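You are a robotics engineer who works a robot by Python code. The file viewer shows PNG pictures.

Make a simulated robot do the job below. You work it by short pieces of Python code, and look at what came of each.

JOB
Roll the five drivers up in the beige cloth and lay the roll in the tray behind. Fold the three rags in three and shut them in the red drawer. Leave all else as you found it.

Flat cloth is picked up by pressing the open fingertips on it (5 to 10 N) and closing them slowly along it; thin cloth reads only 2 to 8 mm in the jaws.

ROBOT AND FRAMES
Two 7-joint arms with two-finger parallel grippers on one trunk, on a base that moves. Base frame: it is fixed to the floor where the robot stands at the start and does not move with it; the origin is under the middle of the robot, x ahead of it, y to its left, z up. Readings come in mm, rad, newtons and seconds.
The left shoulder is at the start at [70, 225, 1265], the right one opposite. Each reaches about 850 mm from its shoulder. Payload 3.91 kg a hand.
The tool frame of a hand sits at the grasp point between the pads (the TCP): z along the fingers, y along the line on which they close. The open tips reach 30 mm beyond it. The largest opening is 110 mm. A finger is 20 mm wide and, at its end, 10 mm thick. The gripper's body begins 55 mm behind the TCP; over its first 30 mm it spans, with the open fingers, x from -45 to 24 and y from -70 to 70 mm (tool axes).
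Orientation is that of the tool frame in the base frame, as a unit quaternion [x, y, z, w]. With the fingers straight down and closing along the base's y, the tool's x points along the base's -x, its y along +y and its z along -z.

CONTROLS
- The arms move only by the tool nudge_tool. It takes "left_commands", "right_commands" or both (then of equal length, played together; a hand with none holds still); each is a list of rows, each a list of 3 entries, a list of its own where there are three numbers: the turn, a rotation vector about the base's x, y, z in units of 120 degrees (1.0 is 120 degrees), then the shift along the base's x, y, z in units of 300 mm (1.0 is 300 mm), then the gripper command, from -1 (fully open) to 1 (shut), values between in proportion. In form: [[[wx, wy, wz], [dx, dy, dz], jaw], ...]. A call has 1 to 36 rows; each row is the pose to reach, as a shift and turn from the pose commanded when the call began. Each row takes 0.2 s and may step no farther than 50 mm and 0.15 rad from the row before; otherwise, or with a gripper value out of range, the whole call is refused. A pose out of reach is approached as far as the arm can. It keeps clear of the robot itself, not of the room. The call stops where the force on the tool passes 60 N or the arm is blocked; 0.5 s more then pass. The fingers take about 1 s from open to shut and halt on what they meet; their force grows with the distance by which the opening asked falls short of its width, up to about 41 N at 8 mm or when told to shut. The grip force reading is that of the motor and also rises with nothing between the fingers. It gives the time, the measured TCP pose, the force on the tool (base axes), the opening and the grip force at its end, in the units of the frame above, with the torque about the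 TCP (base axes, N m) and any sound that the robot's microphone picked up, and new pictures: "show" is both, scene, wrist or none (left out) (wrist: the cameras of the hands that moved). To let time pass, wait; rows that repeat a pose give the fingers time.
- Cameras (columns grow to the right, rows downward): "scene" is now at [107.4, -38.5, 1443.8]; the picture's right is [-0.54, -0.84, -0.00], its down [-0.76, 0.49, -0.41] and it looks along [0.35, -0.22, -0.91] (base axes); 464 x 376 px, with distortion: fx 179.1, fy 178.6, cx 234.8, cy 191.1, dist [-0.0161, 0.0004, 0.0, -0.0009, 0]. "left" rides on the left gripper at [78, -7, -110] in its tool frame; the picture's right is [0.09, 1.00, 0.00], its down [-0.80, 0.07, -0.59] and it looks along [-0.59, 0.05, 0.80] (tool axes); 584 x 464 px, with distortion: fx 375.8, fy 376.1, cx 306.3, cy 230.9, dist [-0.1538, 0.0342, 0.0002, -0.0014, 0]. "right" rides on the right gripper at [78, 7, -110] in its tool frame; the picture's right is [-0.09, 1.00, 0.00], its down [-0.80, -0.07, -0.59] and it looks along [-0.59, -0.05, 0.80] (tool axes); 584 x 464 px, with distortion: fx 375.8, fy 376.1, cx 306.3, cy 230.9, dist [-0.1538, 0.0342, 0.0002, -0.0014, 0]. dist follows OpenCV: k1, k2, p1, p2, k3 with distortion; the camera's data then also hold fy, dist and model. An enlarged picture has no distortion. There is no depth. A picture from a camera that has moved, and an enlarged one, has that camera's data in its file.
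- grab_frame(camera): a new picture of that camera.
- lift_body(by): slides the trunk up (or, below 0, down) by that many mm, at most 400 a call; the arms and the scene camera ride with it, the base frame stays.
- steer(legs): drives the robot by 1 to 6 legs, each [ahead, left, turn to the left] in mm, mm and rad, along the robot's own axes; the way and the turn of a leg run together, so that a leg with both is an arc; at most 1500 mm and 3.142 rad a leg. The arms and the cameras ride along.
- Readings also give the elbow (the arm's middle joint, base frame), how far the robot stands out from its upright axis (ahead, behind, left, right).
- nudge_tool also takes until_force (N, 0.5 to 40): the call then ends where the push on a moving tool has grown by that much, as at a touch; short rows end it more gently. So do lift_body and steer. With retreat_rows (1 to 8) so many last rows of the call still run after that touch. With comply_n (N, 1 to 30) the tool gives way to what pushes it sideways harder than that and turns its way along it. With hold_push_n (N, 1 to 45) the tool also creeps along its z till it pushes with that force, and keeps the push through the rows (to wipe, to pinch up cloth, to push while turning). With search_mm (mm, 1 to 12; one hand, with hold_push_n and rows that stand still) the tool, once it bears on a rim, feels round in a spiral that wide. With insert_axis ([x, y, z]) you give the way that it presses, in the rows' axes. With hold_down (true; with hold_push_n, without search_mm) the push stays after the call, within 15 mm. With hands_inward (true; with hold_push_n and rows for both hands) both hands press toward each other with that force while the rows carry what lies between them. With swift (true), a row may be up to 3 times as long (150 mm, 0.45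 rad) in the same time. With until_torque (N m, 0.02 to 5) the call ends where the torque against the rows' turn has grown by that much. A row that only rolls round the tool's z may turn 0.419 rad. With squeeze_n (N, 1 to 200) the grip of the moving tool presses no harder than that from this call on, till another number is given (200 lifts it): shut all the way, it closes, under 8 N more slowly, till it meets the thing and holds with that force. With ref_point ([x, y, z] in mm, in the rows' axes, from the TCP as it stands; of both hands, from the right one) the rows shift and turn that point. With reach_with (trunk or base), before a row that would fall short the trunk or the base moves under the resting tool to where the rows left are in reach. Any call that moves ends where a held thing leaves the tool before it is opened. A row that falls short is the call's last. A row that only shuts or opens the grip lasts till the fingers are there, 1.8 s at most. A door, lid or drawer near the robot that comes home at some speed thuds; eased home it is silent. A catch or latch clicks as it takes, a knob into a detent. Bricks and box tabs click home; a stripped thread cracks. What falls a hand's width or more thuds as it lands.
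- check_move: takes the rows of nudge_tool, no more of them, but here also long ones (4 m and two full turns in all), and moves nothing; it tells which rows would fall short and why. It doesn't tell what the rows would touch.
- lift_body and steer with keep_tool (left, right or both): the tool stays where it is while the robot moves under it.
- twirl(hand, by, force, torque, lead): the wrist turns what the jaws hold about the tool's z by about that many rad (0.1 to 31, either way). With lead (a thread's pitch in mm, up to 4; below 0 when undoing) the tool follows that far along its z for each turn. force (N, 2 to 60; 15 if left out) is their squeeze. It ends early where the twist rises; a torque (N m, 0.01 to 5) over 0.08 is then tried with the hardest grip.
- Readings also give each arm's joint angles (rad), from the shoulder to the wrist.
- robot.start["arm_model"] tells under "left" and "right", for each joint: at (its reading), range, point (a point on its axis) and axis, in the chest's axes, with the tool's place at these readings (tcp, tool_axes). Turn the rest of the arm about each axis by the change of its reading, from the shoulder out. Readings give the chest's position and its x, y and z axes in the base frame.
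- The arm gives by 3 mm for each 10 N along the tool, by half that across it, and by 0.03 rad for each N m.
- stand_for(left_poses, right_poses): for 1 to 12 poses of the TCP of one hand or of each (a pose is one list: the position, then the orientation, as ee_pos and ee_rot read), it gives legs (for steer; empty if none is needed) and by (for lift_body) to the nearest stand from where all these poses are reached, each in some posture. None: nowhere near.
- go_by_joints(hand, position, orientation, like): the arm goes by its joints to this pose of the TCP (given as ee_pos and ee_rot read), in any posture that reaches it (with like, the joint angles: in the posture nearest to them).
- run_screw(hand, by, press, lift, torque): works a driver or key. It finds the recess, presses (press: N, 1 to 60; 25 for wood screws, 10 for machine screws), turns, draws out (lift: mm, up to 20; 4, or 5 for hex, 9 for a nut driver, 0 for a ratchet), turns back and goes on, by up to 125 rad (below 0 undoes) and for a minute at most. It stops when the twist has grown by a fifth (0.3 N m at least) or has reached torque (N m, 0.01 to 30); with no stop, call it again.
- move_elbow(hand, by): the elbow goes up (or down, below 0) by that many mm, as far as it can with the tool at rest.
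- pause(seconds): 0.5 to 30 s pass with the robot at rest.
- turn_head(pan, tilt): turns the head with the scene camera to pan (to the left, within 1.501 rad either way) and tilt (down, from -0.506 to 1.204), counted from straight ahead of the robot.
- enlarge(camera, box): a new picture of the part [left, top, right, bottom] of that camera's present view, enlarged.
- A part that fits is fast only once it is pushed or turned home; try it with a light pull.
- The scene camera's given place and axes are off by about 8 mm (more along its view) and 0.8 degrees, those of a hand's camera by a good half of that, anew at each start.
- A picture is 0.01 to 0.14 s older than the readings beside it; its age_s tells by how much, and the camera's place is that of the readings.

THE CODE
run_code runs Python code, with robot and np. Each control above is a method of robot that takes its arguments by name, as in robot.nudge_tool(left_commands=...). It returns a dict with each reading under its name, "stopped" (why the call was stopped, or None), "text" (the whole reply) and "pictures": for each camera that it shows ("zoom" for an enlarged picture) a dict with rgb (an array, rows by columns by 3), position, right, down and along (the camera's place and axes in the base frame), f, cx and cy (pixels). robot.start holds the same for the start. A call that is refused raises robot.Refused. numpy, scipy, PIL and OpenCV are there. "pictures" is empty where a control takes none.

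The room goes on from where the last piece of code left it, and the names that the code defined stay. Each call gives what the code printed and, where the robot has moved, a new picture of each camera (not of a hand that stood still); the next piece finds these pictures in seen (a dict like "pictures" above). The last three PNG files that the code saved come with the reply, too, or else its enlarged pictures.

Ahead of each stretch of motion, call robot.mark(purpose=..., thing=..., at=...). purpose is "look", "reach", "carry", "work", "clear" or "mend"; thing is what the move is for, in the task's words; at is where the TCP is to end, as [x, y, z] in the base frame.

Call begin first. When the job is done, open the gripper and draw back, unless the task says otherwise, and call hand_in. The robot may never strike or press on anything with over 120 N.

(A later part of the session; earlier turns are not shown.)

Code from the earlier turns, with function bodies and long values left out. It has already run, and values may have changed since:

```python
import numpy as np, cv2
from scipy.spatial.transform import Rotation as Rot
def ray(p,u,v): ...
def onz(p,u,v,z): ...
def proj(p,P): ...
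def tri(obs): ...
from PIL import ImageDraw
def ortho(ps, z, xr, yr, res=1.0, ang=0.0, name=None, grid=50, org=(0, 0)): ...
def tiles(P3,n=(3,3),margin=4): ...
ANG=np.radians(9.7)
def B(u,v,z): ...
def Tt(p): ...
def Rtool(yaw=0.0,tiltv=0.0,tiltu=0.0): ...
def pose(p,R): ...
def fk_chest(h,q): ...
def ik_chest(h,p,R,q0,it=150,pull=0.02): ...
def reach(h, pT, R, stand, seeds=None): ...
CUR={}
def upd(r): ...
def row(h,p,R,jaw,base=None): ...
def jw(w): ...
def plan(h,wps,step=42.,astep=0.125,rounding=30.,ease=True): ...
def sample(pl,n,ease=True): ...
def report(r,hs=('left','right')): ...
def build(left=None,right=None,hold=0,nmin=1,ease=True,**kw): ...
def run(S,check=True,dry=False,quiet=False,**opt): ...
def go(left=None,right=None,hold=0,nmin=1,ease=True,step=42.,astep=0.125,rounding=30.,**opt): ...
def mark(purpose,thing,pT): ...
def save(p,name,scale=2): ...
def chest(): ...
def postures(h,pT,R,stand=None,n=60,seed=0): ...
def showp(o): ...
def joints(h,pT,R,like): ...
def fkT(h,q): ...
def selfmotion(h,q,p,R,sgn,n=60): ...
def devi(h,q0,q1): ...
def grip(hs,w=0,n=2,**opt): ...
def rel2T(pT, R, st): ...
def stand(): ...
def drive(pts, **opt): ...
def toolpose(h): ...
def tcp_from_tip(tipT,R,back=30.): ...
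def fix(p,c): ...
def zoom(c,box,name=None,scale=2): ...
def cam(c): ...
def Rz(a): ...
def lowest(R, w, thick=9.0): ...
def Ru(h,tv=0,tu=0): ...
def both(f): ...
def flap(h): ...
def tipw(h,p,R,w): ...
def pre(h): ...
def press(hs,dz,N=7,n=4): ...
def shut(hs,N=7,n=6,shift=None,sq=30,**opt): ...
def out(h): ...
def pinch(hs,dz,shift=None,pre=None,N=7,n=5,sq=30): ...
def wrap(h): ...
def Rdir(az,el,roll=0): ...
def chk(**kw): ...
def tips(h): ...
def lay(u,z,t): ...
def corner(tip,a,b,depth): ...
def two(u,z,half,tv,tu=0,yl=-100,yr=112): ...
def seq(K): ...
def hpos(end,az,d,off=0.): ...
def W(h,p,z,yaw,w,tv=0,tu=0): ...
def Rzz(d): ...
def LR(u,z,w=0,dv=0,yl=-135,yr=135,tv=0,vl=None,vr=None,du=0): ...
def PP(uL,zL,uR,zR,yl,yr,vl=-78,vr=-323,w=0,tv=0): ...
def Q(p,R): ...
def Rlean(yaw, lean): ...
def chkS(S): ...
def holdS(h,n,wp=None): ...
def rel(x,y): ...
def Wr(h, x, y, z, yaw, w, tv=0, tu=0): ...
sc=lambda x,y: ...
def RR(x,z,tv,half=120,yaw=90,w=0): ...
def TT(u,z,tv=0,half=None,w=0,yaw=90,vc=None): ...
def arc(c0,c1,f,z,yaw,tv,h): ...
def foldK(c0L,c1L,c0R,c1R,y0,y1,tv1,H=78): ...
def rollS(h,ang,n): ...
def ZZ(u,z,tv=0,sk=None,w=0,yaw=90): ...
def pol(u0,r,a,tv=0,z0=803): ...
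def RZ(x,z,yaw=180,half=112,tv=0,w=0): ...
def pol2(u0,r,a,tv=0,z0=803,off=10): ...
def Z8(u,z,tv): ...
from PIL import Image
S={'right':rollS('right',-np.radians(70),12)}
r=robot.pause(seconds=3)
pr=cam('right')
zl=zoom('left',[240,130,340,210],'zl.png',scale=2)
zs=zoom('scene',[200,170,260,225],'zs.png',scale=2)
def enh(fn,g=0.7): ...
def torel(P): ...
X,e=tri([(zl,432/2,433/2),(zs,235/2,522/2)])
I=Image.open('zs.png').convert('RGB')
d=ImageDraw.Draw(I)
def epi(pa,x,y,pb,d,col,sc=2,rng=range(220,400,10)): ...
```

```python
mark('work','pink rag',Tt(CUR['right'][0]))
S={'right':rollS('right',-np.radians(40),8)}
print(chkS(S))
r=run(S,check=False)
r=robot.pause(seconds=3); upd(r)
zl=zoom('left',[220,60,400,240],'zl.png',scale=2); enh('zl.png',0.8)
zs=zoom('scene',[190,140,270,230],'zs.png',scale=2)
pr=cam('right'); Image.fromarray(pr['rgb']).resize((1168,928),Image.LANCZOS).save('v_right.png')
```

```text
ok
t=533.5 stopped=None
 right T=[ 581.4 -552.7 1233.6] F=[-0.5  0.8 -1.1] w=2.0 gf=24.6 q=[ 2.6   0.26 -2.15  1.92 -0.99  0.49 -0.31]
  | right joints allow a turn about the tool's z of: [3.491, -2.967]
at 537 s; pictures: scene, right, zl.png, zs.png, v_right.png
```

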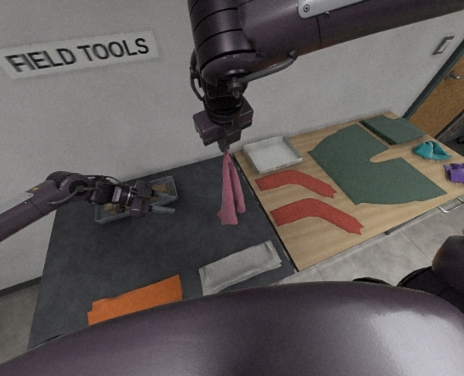

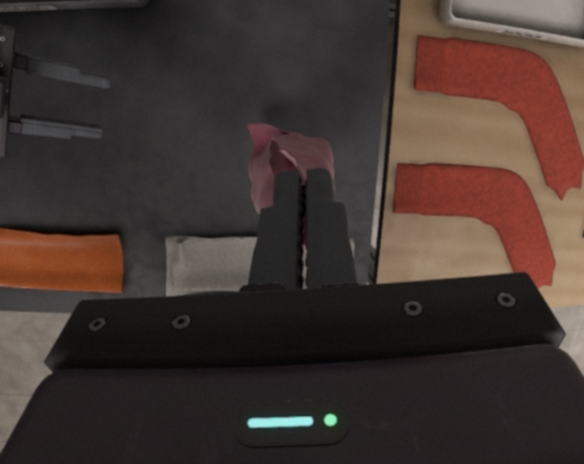

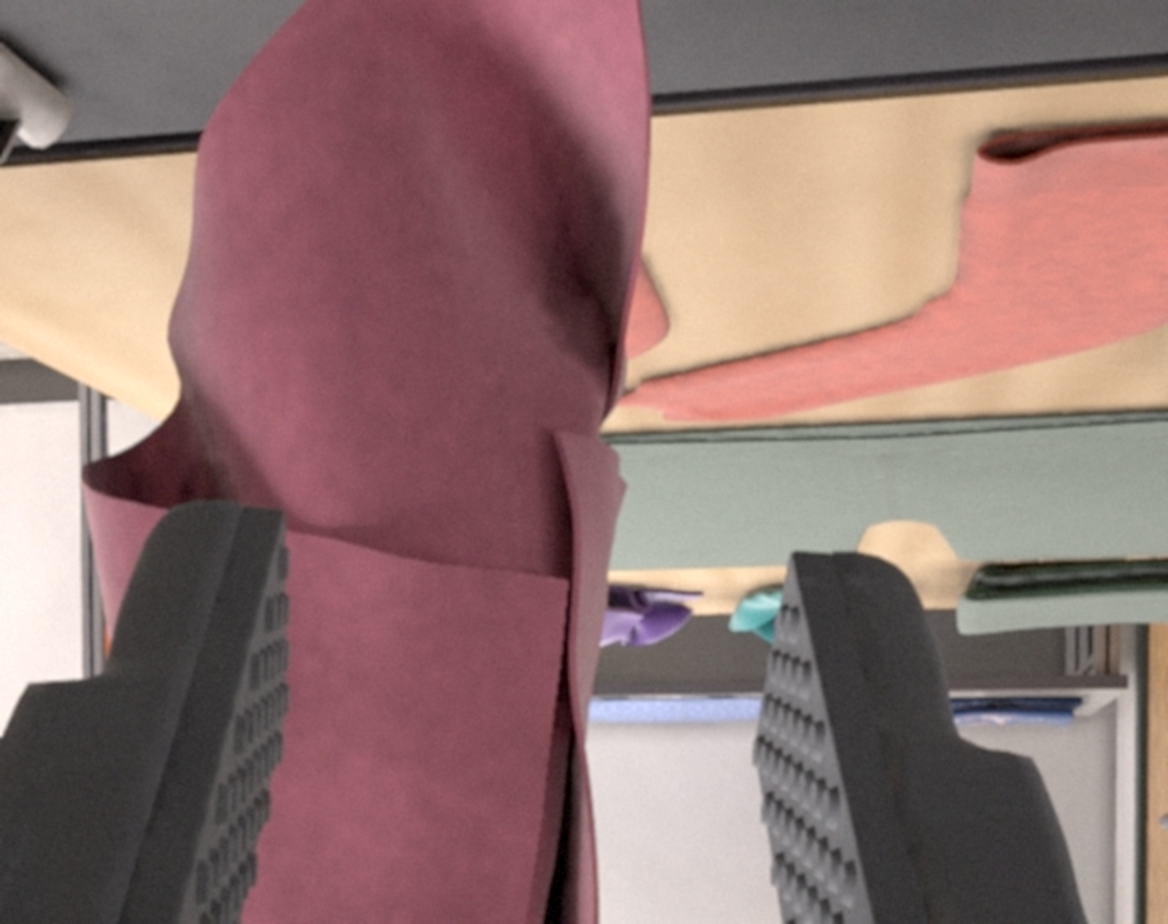

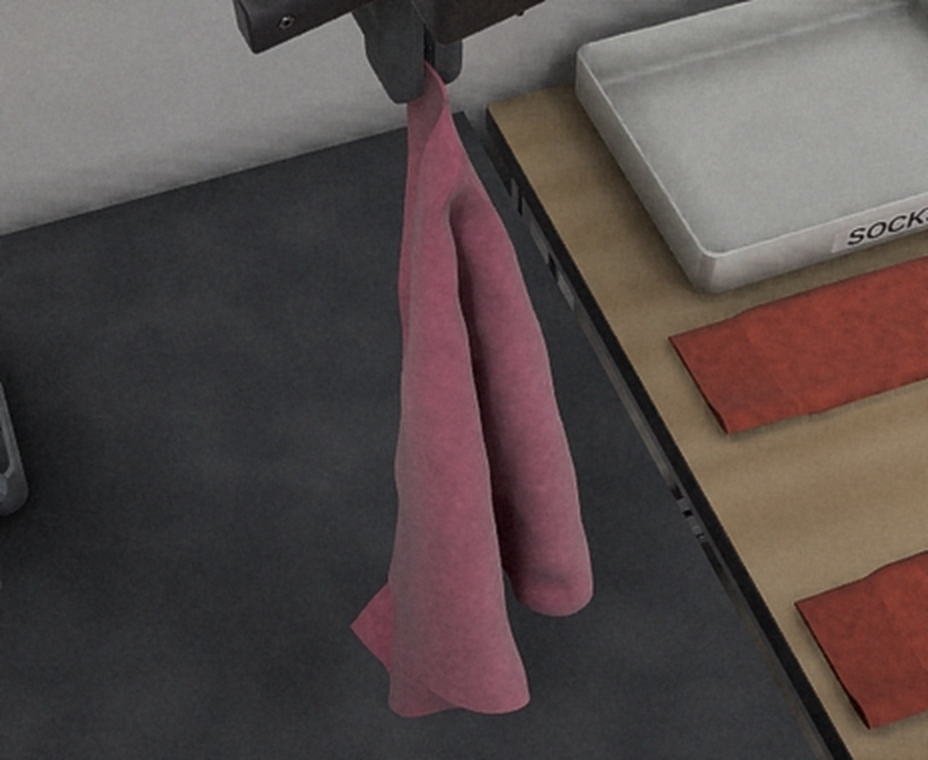

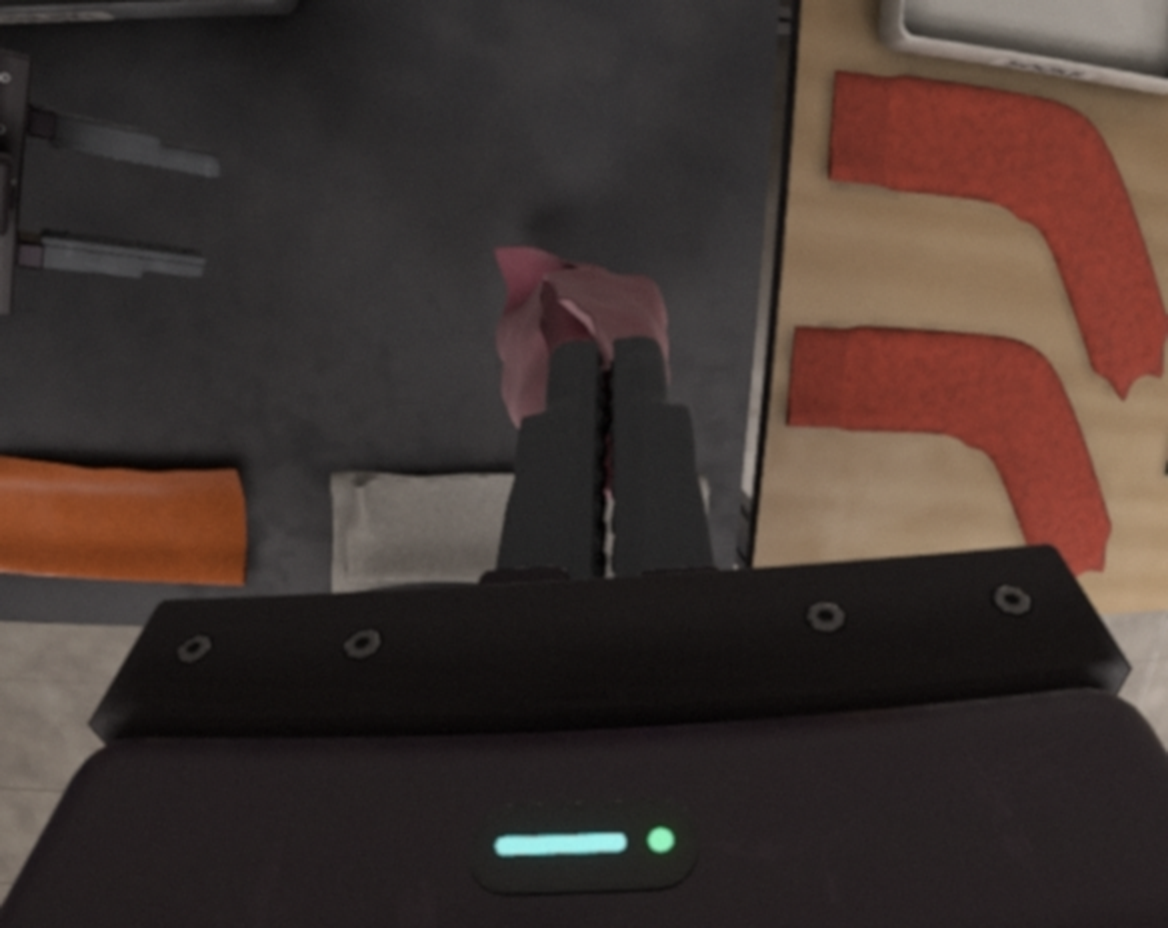

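```python
r=robot.pause(seconds=1.5); upd(r)
zl=zoom('left',[270,125,370,205],'zl.png',scale=2); enh('zl.png',0.8)
zr=zoom('right',[230,110,350,205],'zr.png',scale=2); enh('zr.png',0.8)
zl2=zoom('left',[200,30,420,300],'zl2.png',scale=2); enh('zl2.png',0.8)
```

```text
at 538 s; pictures: scene, zl.png, zr.png, zl2.png
```

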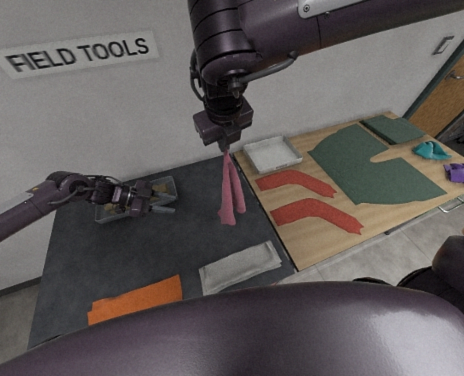

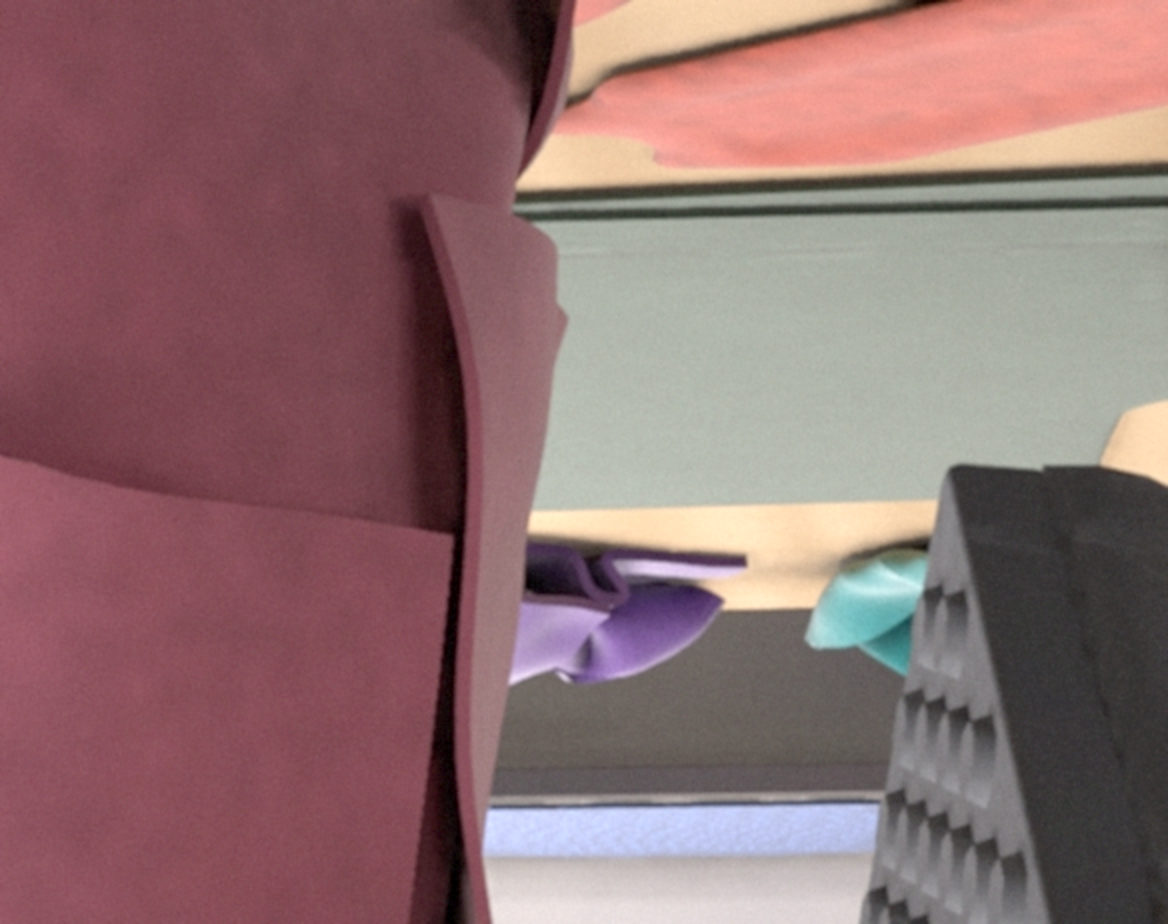

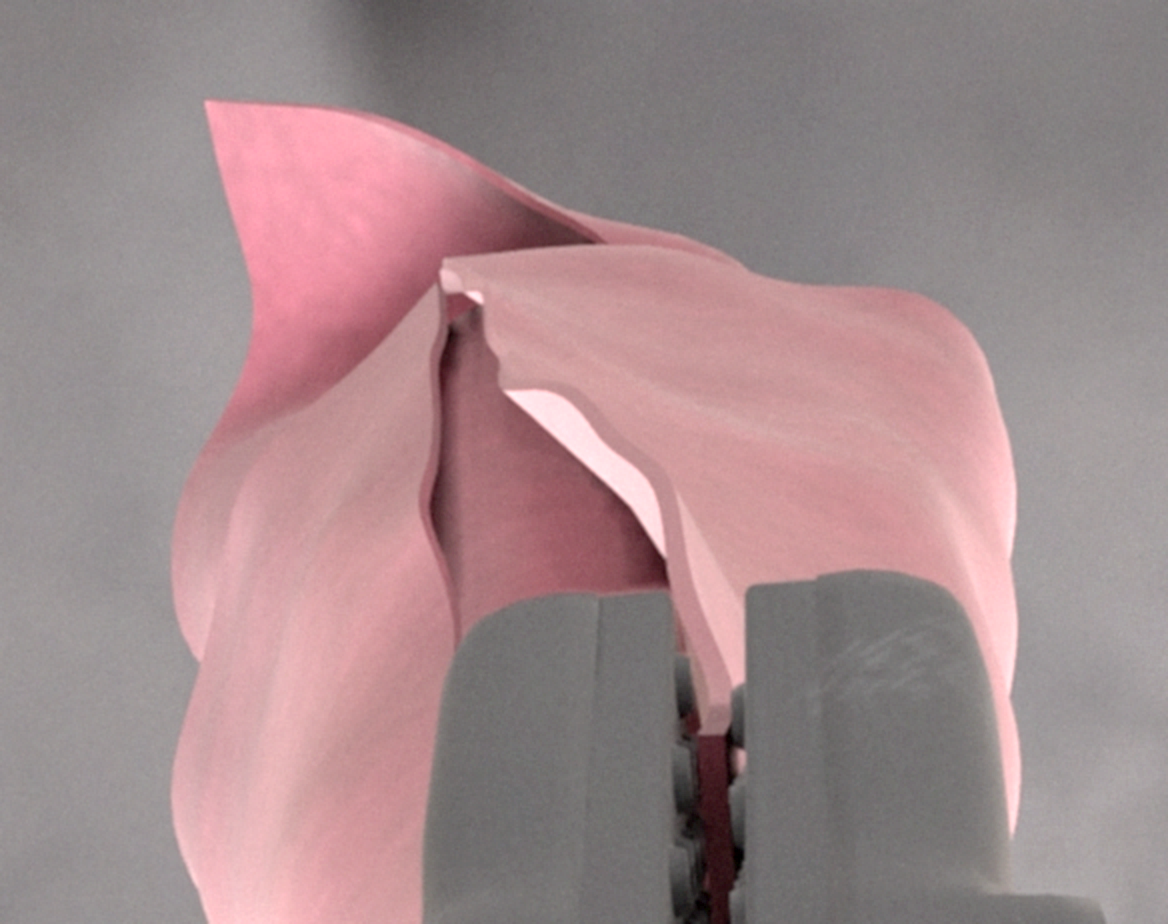

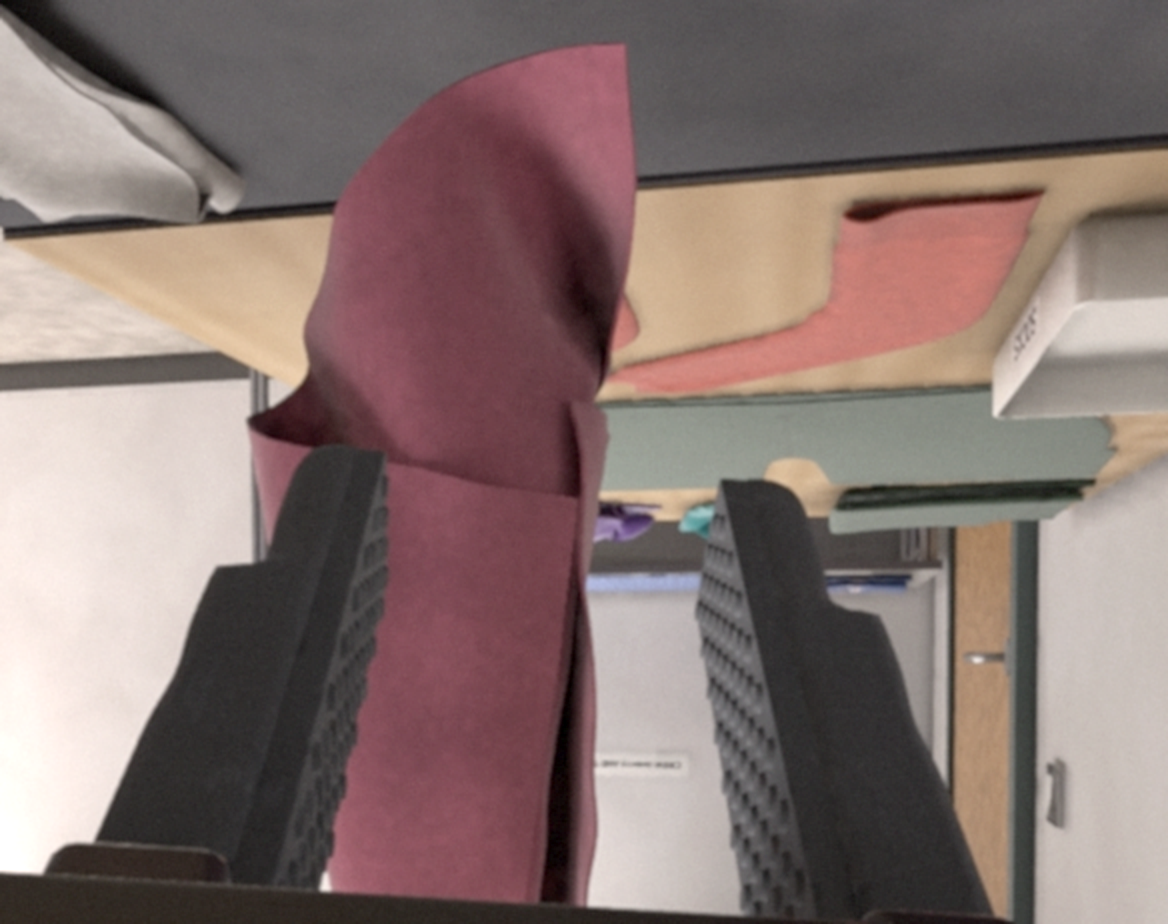

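```python
for n_,a,b in [('B',(425,196),(445,260)),('A',(455,535),(441,285))]:
    X,e=tri([(zl,a[0]/2,a[1]/2),(zr,b[0]/2,b[1]/2)]); print(n_,torel(X),e)
X,e=tri([(zl2,626/2,44/2),(zr,206/2,101/2)]); print('low corner',torel(X),e)
print('cam right',torel(zr['position']))
I=Image.open('zr.png').convert('RGB'); d=ImageDraw.Draw(I)
for (x,y),col in [((425,196),(255,255,0)),((455,535),(0,255,255)),((515,212),(0,255,0)),((555,245),(255,255,255)),((520,175),(0,0,255)),((10,460),(255,0,0))]:
    epi(zl,x/2,y/2,zr,d,col,rng=range(300,420,10))
I.save('zr2.png')
for (x,y) in [(445,260),(550,248),(650,246),(750,272),(900,292)]:
    print((x,y),torel(onz(zr,x/2,y/2,925)))
```

```text
B [493.3 -28.6 920.8] [np.float64(2.7), np.float64(2.7)]
A [493.7 -28.2 947.6] [np.float64(0.7), np.float64(0.7)]
low corner [504.9   6.4 841.8] [np.float64(0.4), np.float64(0.4)]
cam right [ 516.7  -19.1 1361.2]
(445, 260) [496.2 -28.5 925. ]
(550, 248) [500.4 -40.3 925. ]
(650, 246) [503.5 -51.8 925. ]
(750, 272) [503.4 -64.1 925. ]
(900, 292) [505.4 -82.2 925. ]
at 538 s; pictures: zr2.png
```

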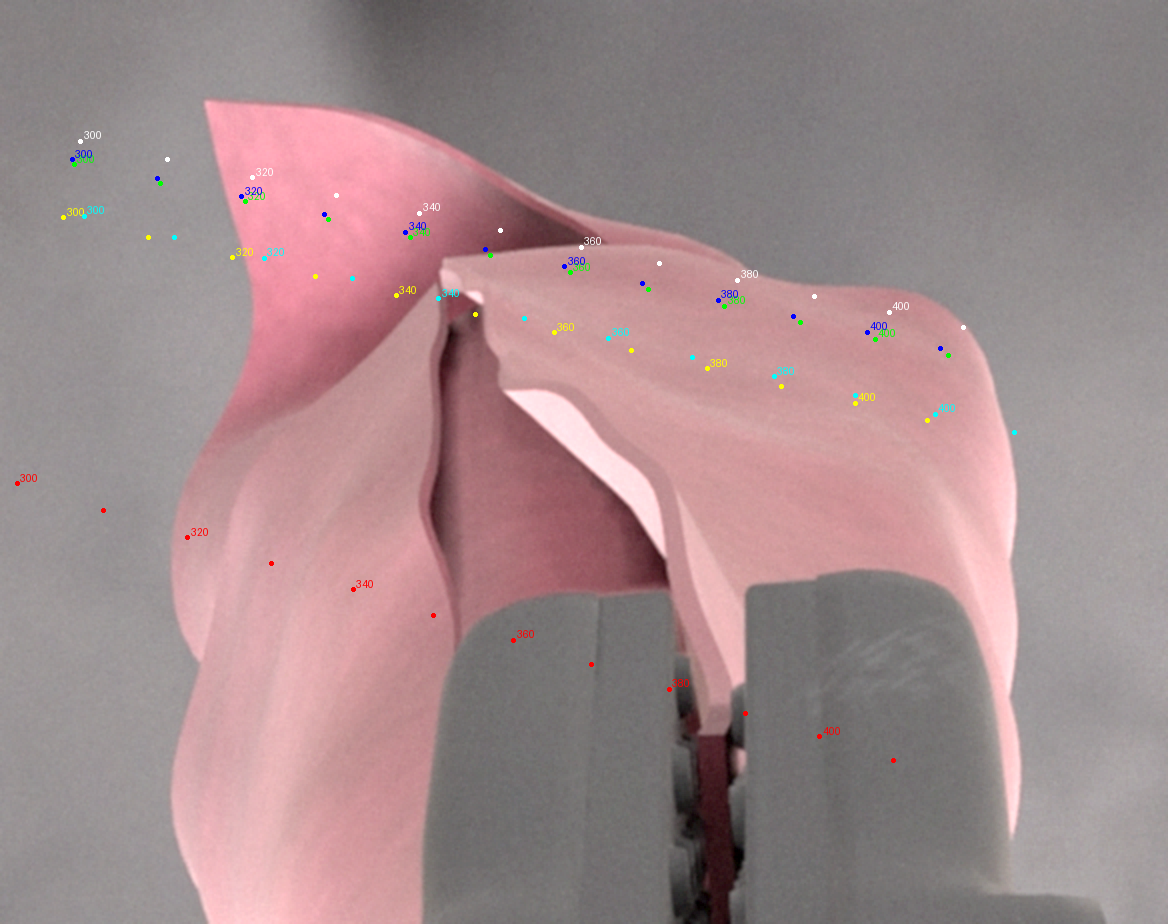

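```python
def dirrel(R):
    h=stand()[2]; z=Rot.from_euler('z',-(h+np.degrees(ANG)),degrees=True).as_matrix()@R[:,2]; return z
Rg=Rzz(stand()[2])@Rtool(-90,6,-80); dz=dirrel(Rg); print(dz)
G=np.array([499.,-46,929])
def Lw(p,w,R=None): return tipw('left',(*rel(p[0],p[1]),p[2]),Rg if R is None else R,w)
pre=G-dz*55
print(pre, chk(left=[Lw(G-dz*110,30),Lw(pre,26),Lw(G,26)]))
mark('reach','pink rag',Tt(Lw(G,26)[0]))
r=go(left=[Lw(G-dz*110,30),Lw(pre,26)],step=25,hold=2)
zl=zoom('left',[180,40,440,300],'zl.png',scale=2); enh('zl.png',0.8)
zr=zoom('right',[170,90,350,215],'zr.png',scale=2); enh('zr.png',0.8)
```

```text
[ 0.1 -1.  -0.2]
[493.3   7.9 938.5] ok n=8
t=540.4 stopped=None
 left T=[ 608.7 -479.5  943.5] F=[-2.2 -0.5  2.1] w=26.4 gf=0.0 q=[ 0.76  0.8  -1.37  1.47 -0.27  0.7   0.69]
  | left joints allow a turn about the tool's z of: [4.363, -2.967]
at 540 s; pictures: scene, left, zl.png, zr.png
```

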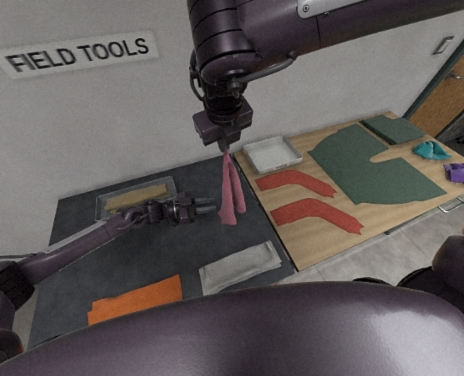

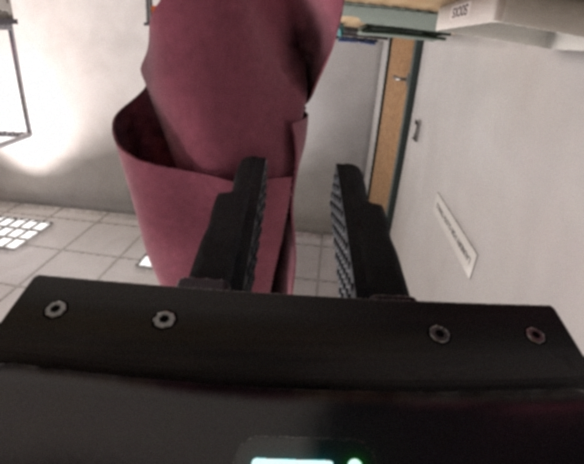

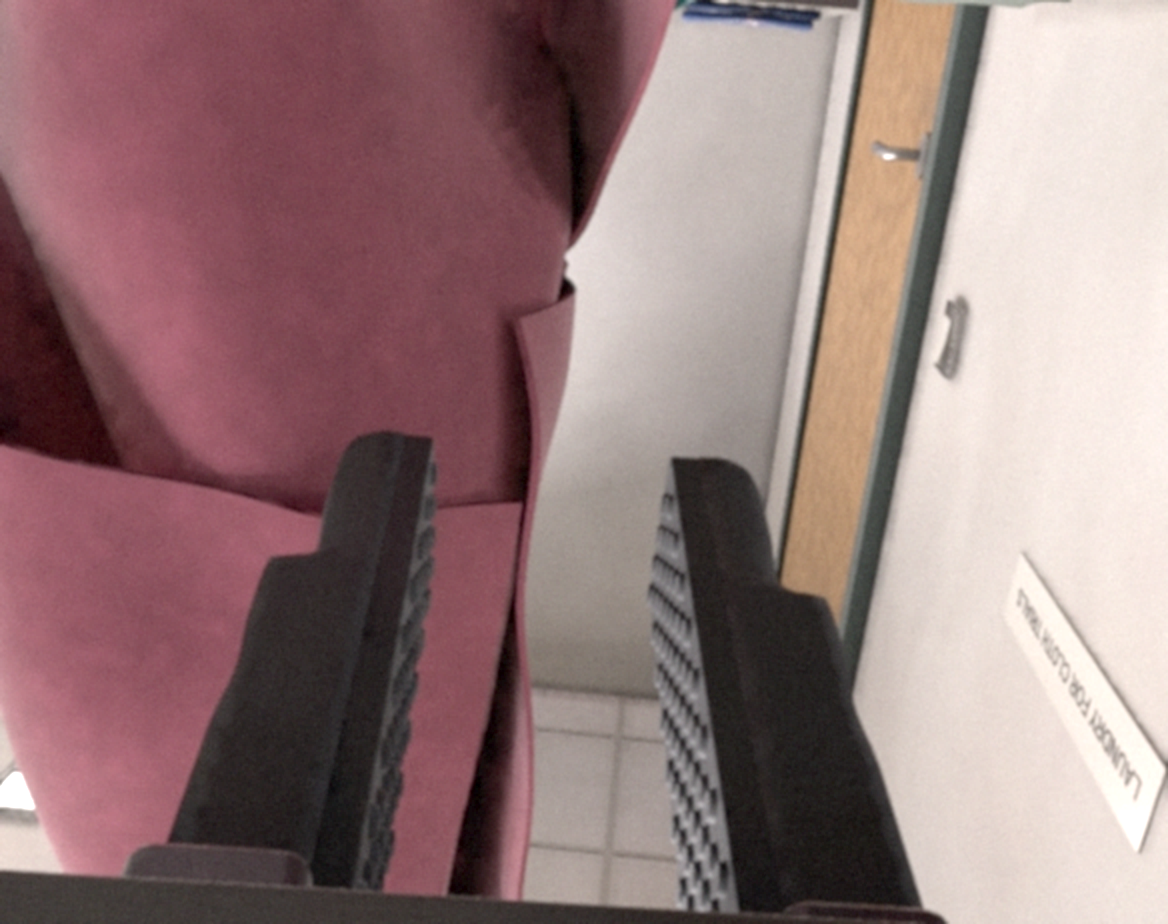

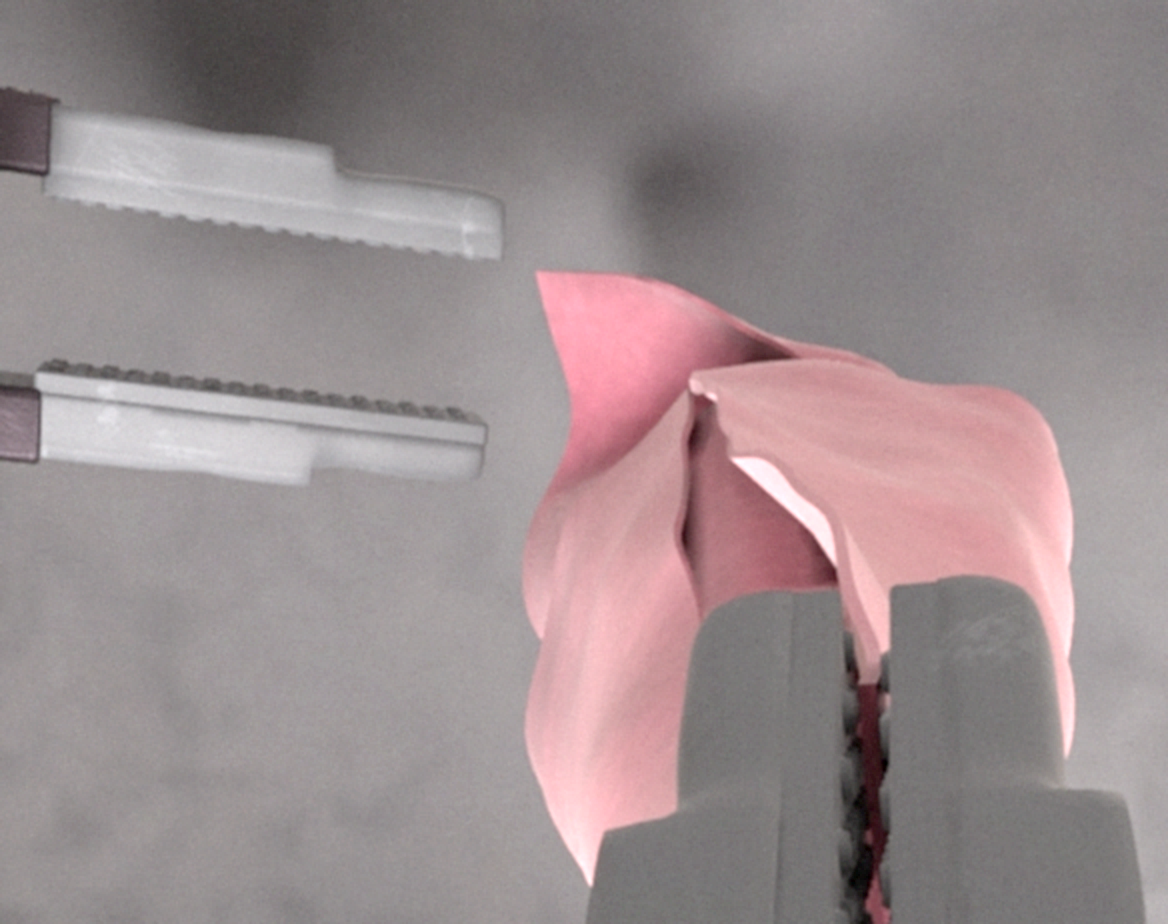

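```python
for n_,a,b in [('B',(518,318),(695,376)),('A',(521,503),(692,392))]:
    X,e=tri([(zl,a[0]/2,a[1]/2),(zr,b[0]/2,b[1]/2)]); print(n_,torel(X),e)
def drawf(pic,fn,wp,col,out):
    I=Image.open(fn).convert('RGB'); d=ImageDraw.Draw(I)
    for (p,R,w),c in zip(wp,col):
        for s in(-1,1):
            q=[p+R@np.array([x,s*(w/2+y),30]) for x,y in[(-10,0),(10,0),(10,8),(-10,8),(-10,0)]]
            d.line([tuple(2*proj(pic,x)[0]) for x in q],fill=c,width=2)
    I.save(out)
cur=(CUR['left'][0],CUR['left'][1],26.4)
drawf(zl,'zl.png',[cur,Lw(G,26)],[(255,255,0),(0,255,0)],'zl2.png')
drawf(zr,'zr.png',[cur,Lw(G,26)],[(255,255,0),(0,255,0)],'zr2.png')
```

```text
B [493.1 -29.5 921.5] [np.float64(2.0), np.float64(2.0)]
A [493.4 -28.8 949.3] [np.float64(0.3), np.float64(0.3)]
at 540 s; pictures: zl2.png, zr2.png
```

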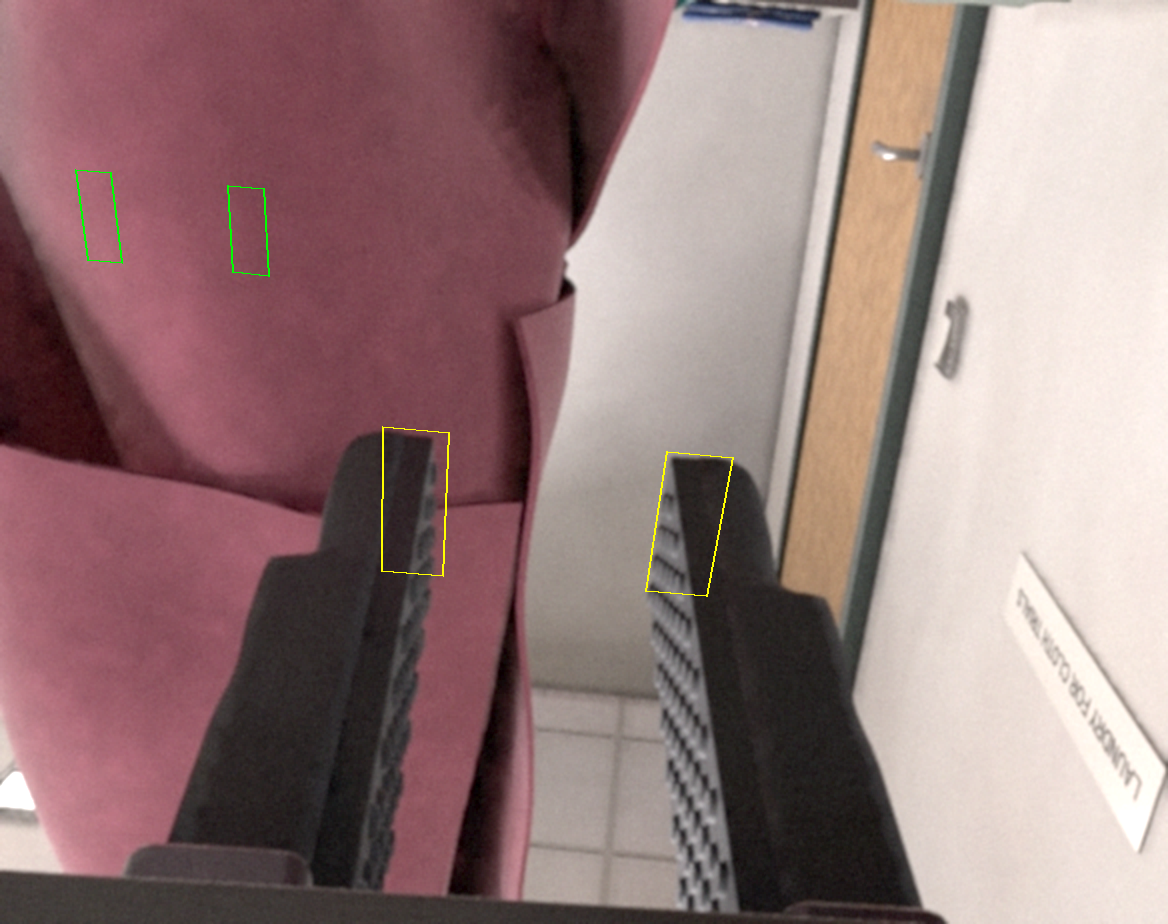

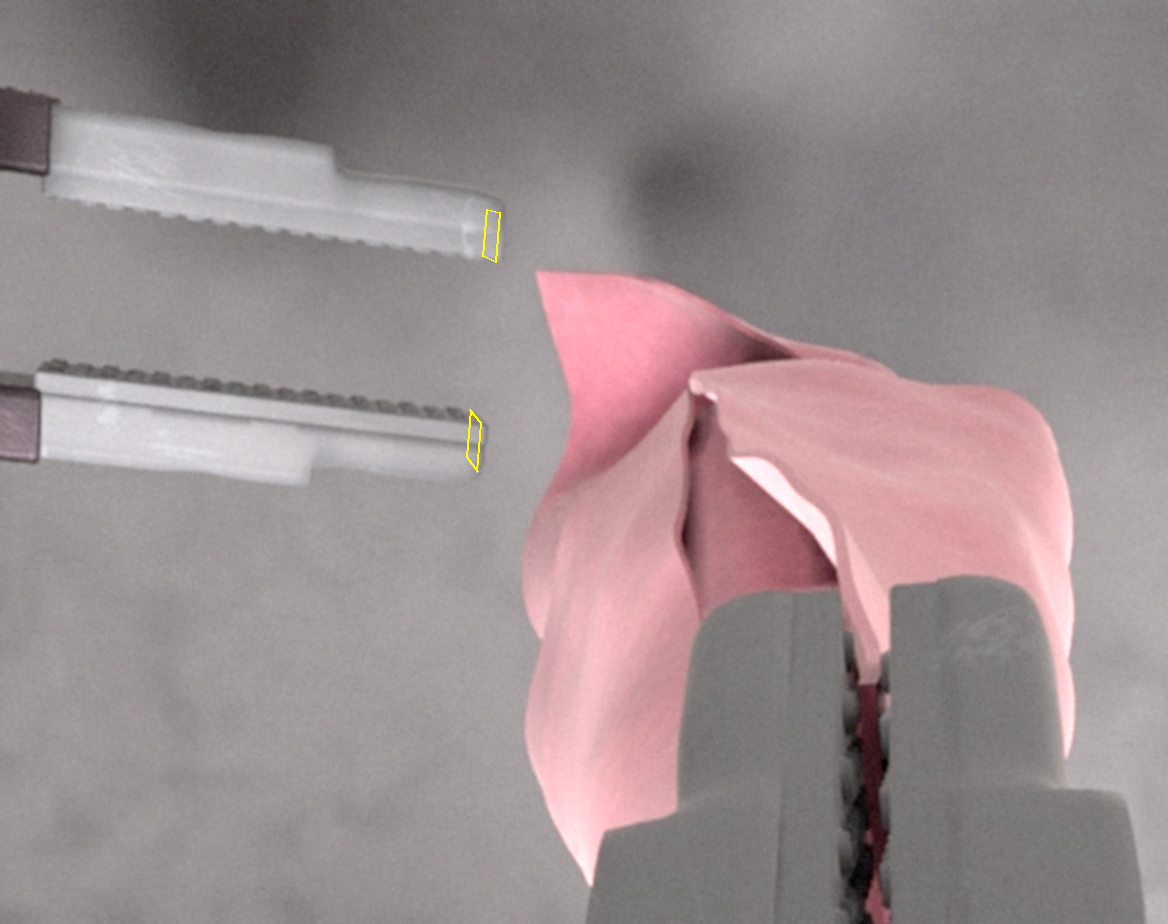

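```python
print(G, pre, dz)
wp=Lw(G,26); print(wp[0], torel(wp[0]), torel(wp[0]+30*wp[1][:,2]))
print(torel(CUR['left'][0]), torel(CUR['left'][0]+30*CUR['left'][1][:,2]))
print(wp[1]-CUR['left'][1])
```

```text
[499. -46. 929.] [493.3   7.9 938.5] [ 0.1 -1.  -0.2]
[ 603.3 -533.4  934.2] [ 419.5 -129.4  934.2] [ 422.6 -158.7  929. ]
[490.1  37.3 943.7] [493.3   7.9 938.5]
[[ 0. -0. -0.]
 [-0. -0.  0.]
 [ 0.  0.  0.]]
at 540 s; pictures: none, as the robot has not moved
```

```python
G=np.array([499.,-46,928])
def tob(wp): return (B(*wp[0]),wp[1],wp[2])
drawf(zl,'zl.png',[cur,tob(Lw(G,26))],[(255,255,0),(0,255,0)],'zl2.png')
drawf(zr,'zr.png',[cur,tob(Lw(G,26))],[(255,255,0),(0,255,0)],'zr2.png')
```

```text
at 540 s; pictures: zl2.png, zr2.png
```

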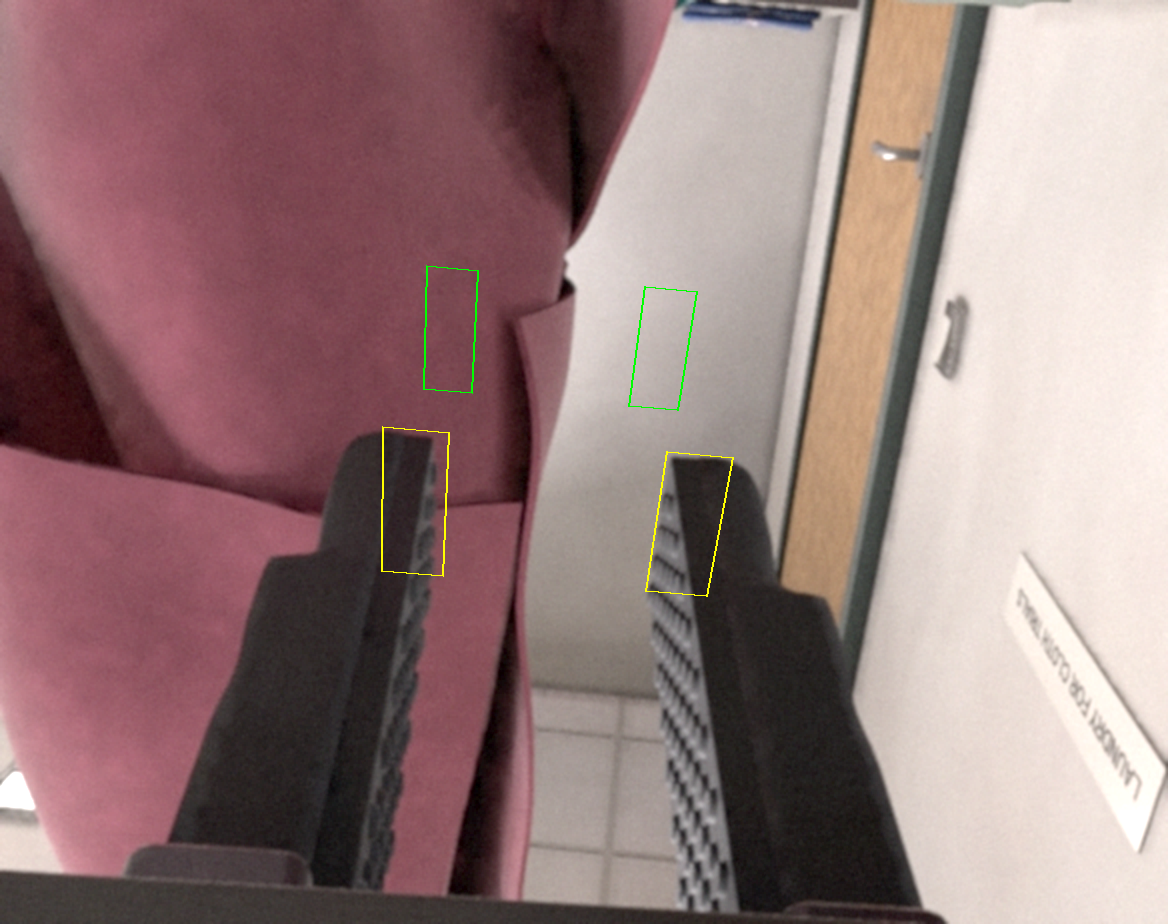

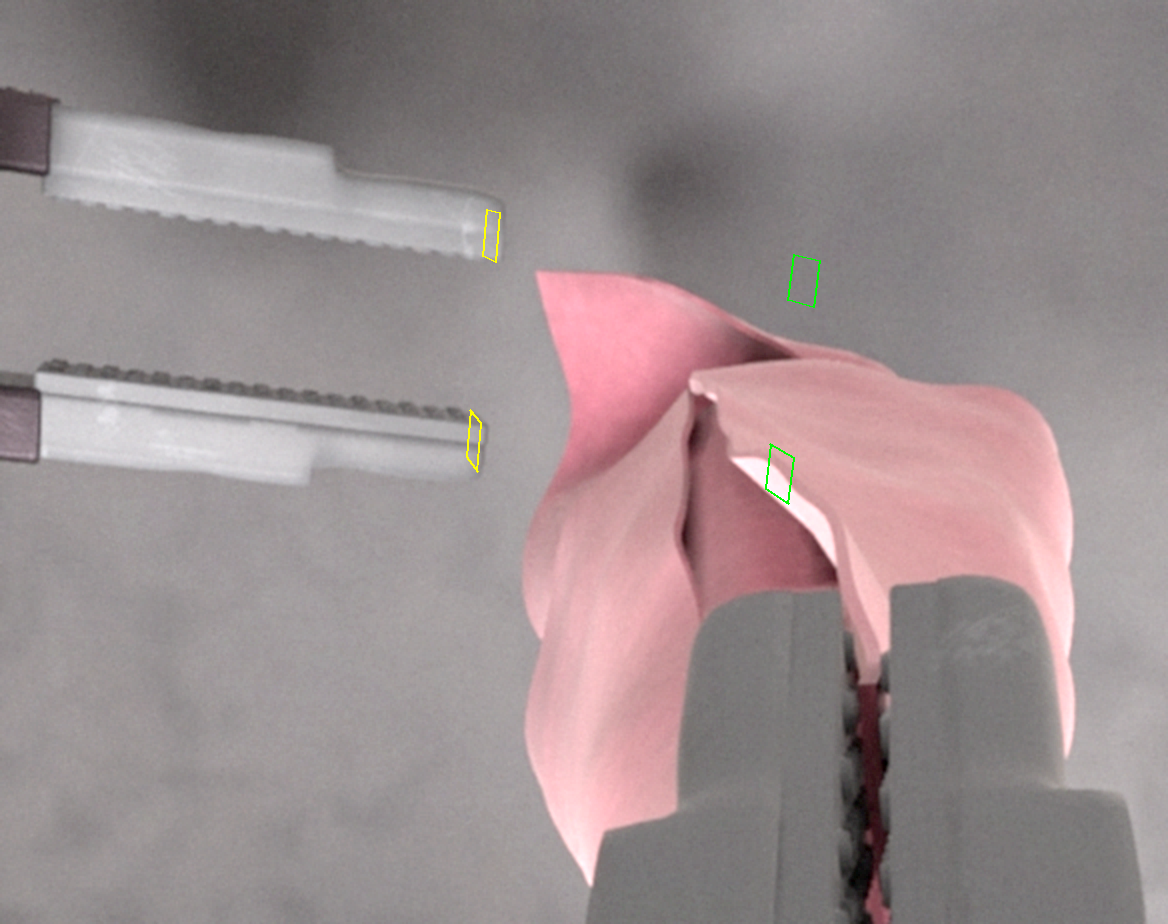

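```python
G=np.array([498.5,-47,930])
mark('reach','pink rag',Tt(B(*Lw(G,26)[0])))
r=go(left=[Lw(G,26)],step=12,hold=1)
zl=zoom('left',[200,80,420,290],'zl.png',scale=2); enh('zl.png',0.8)
zr=zoom('right',[170,90,350,215],'zr.png',scale=2); enh('zr.png',0.8)
```

```text
t=542.0 stopped=None
 left T=[ 602.3 -535.1  935.2] F=[-1.8 -0.1  2.2] w=26.4 gf=0.1 q=[ 0.77  0.66 -1.38  1.41 -0.27  0.62  0.68]
  | left joints allow a turn about the tool's z of: [4.538, -3.142]
at 542 s; pictures: scene, left, zl.png, zr.png
```

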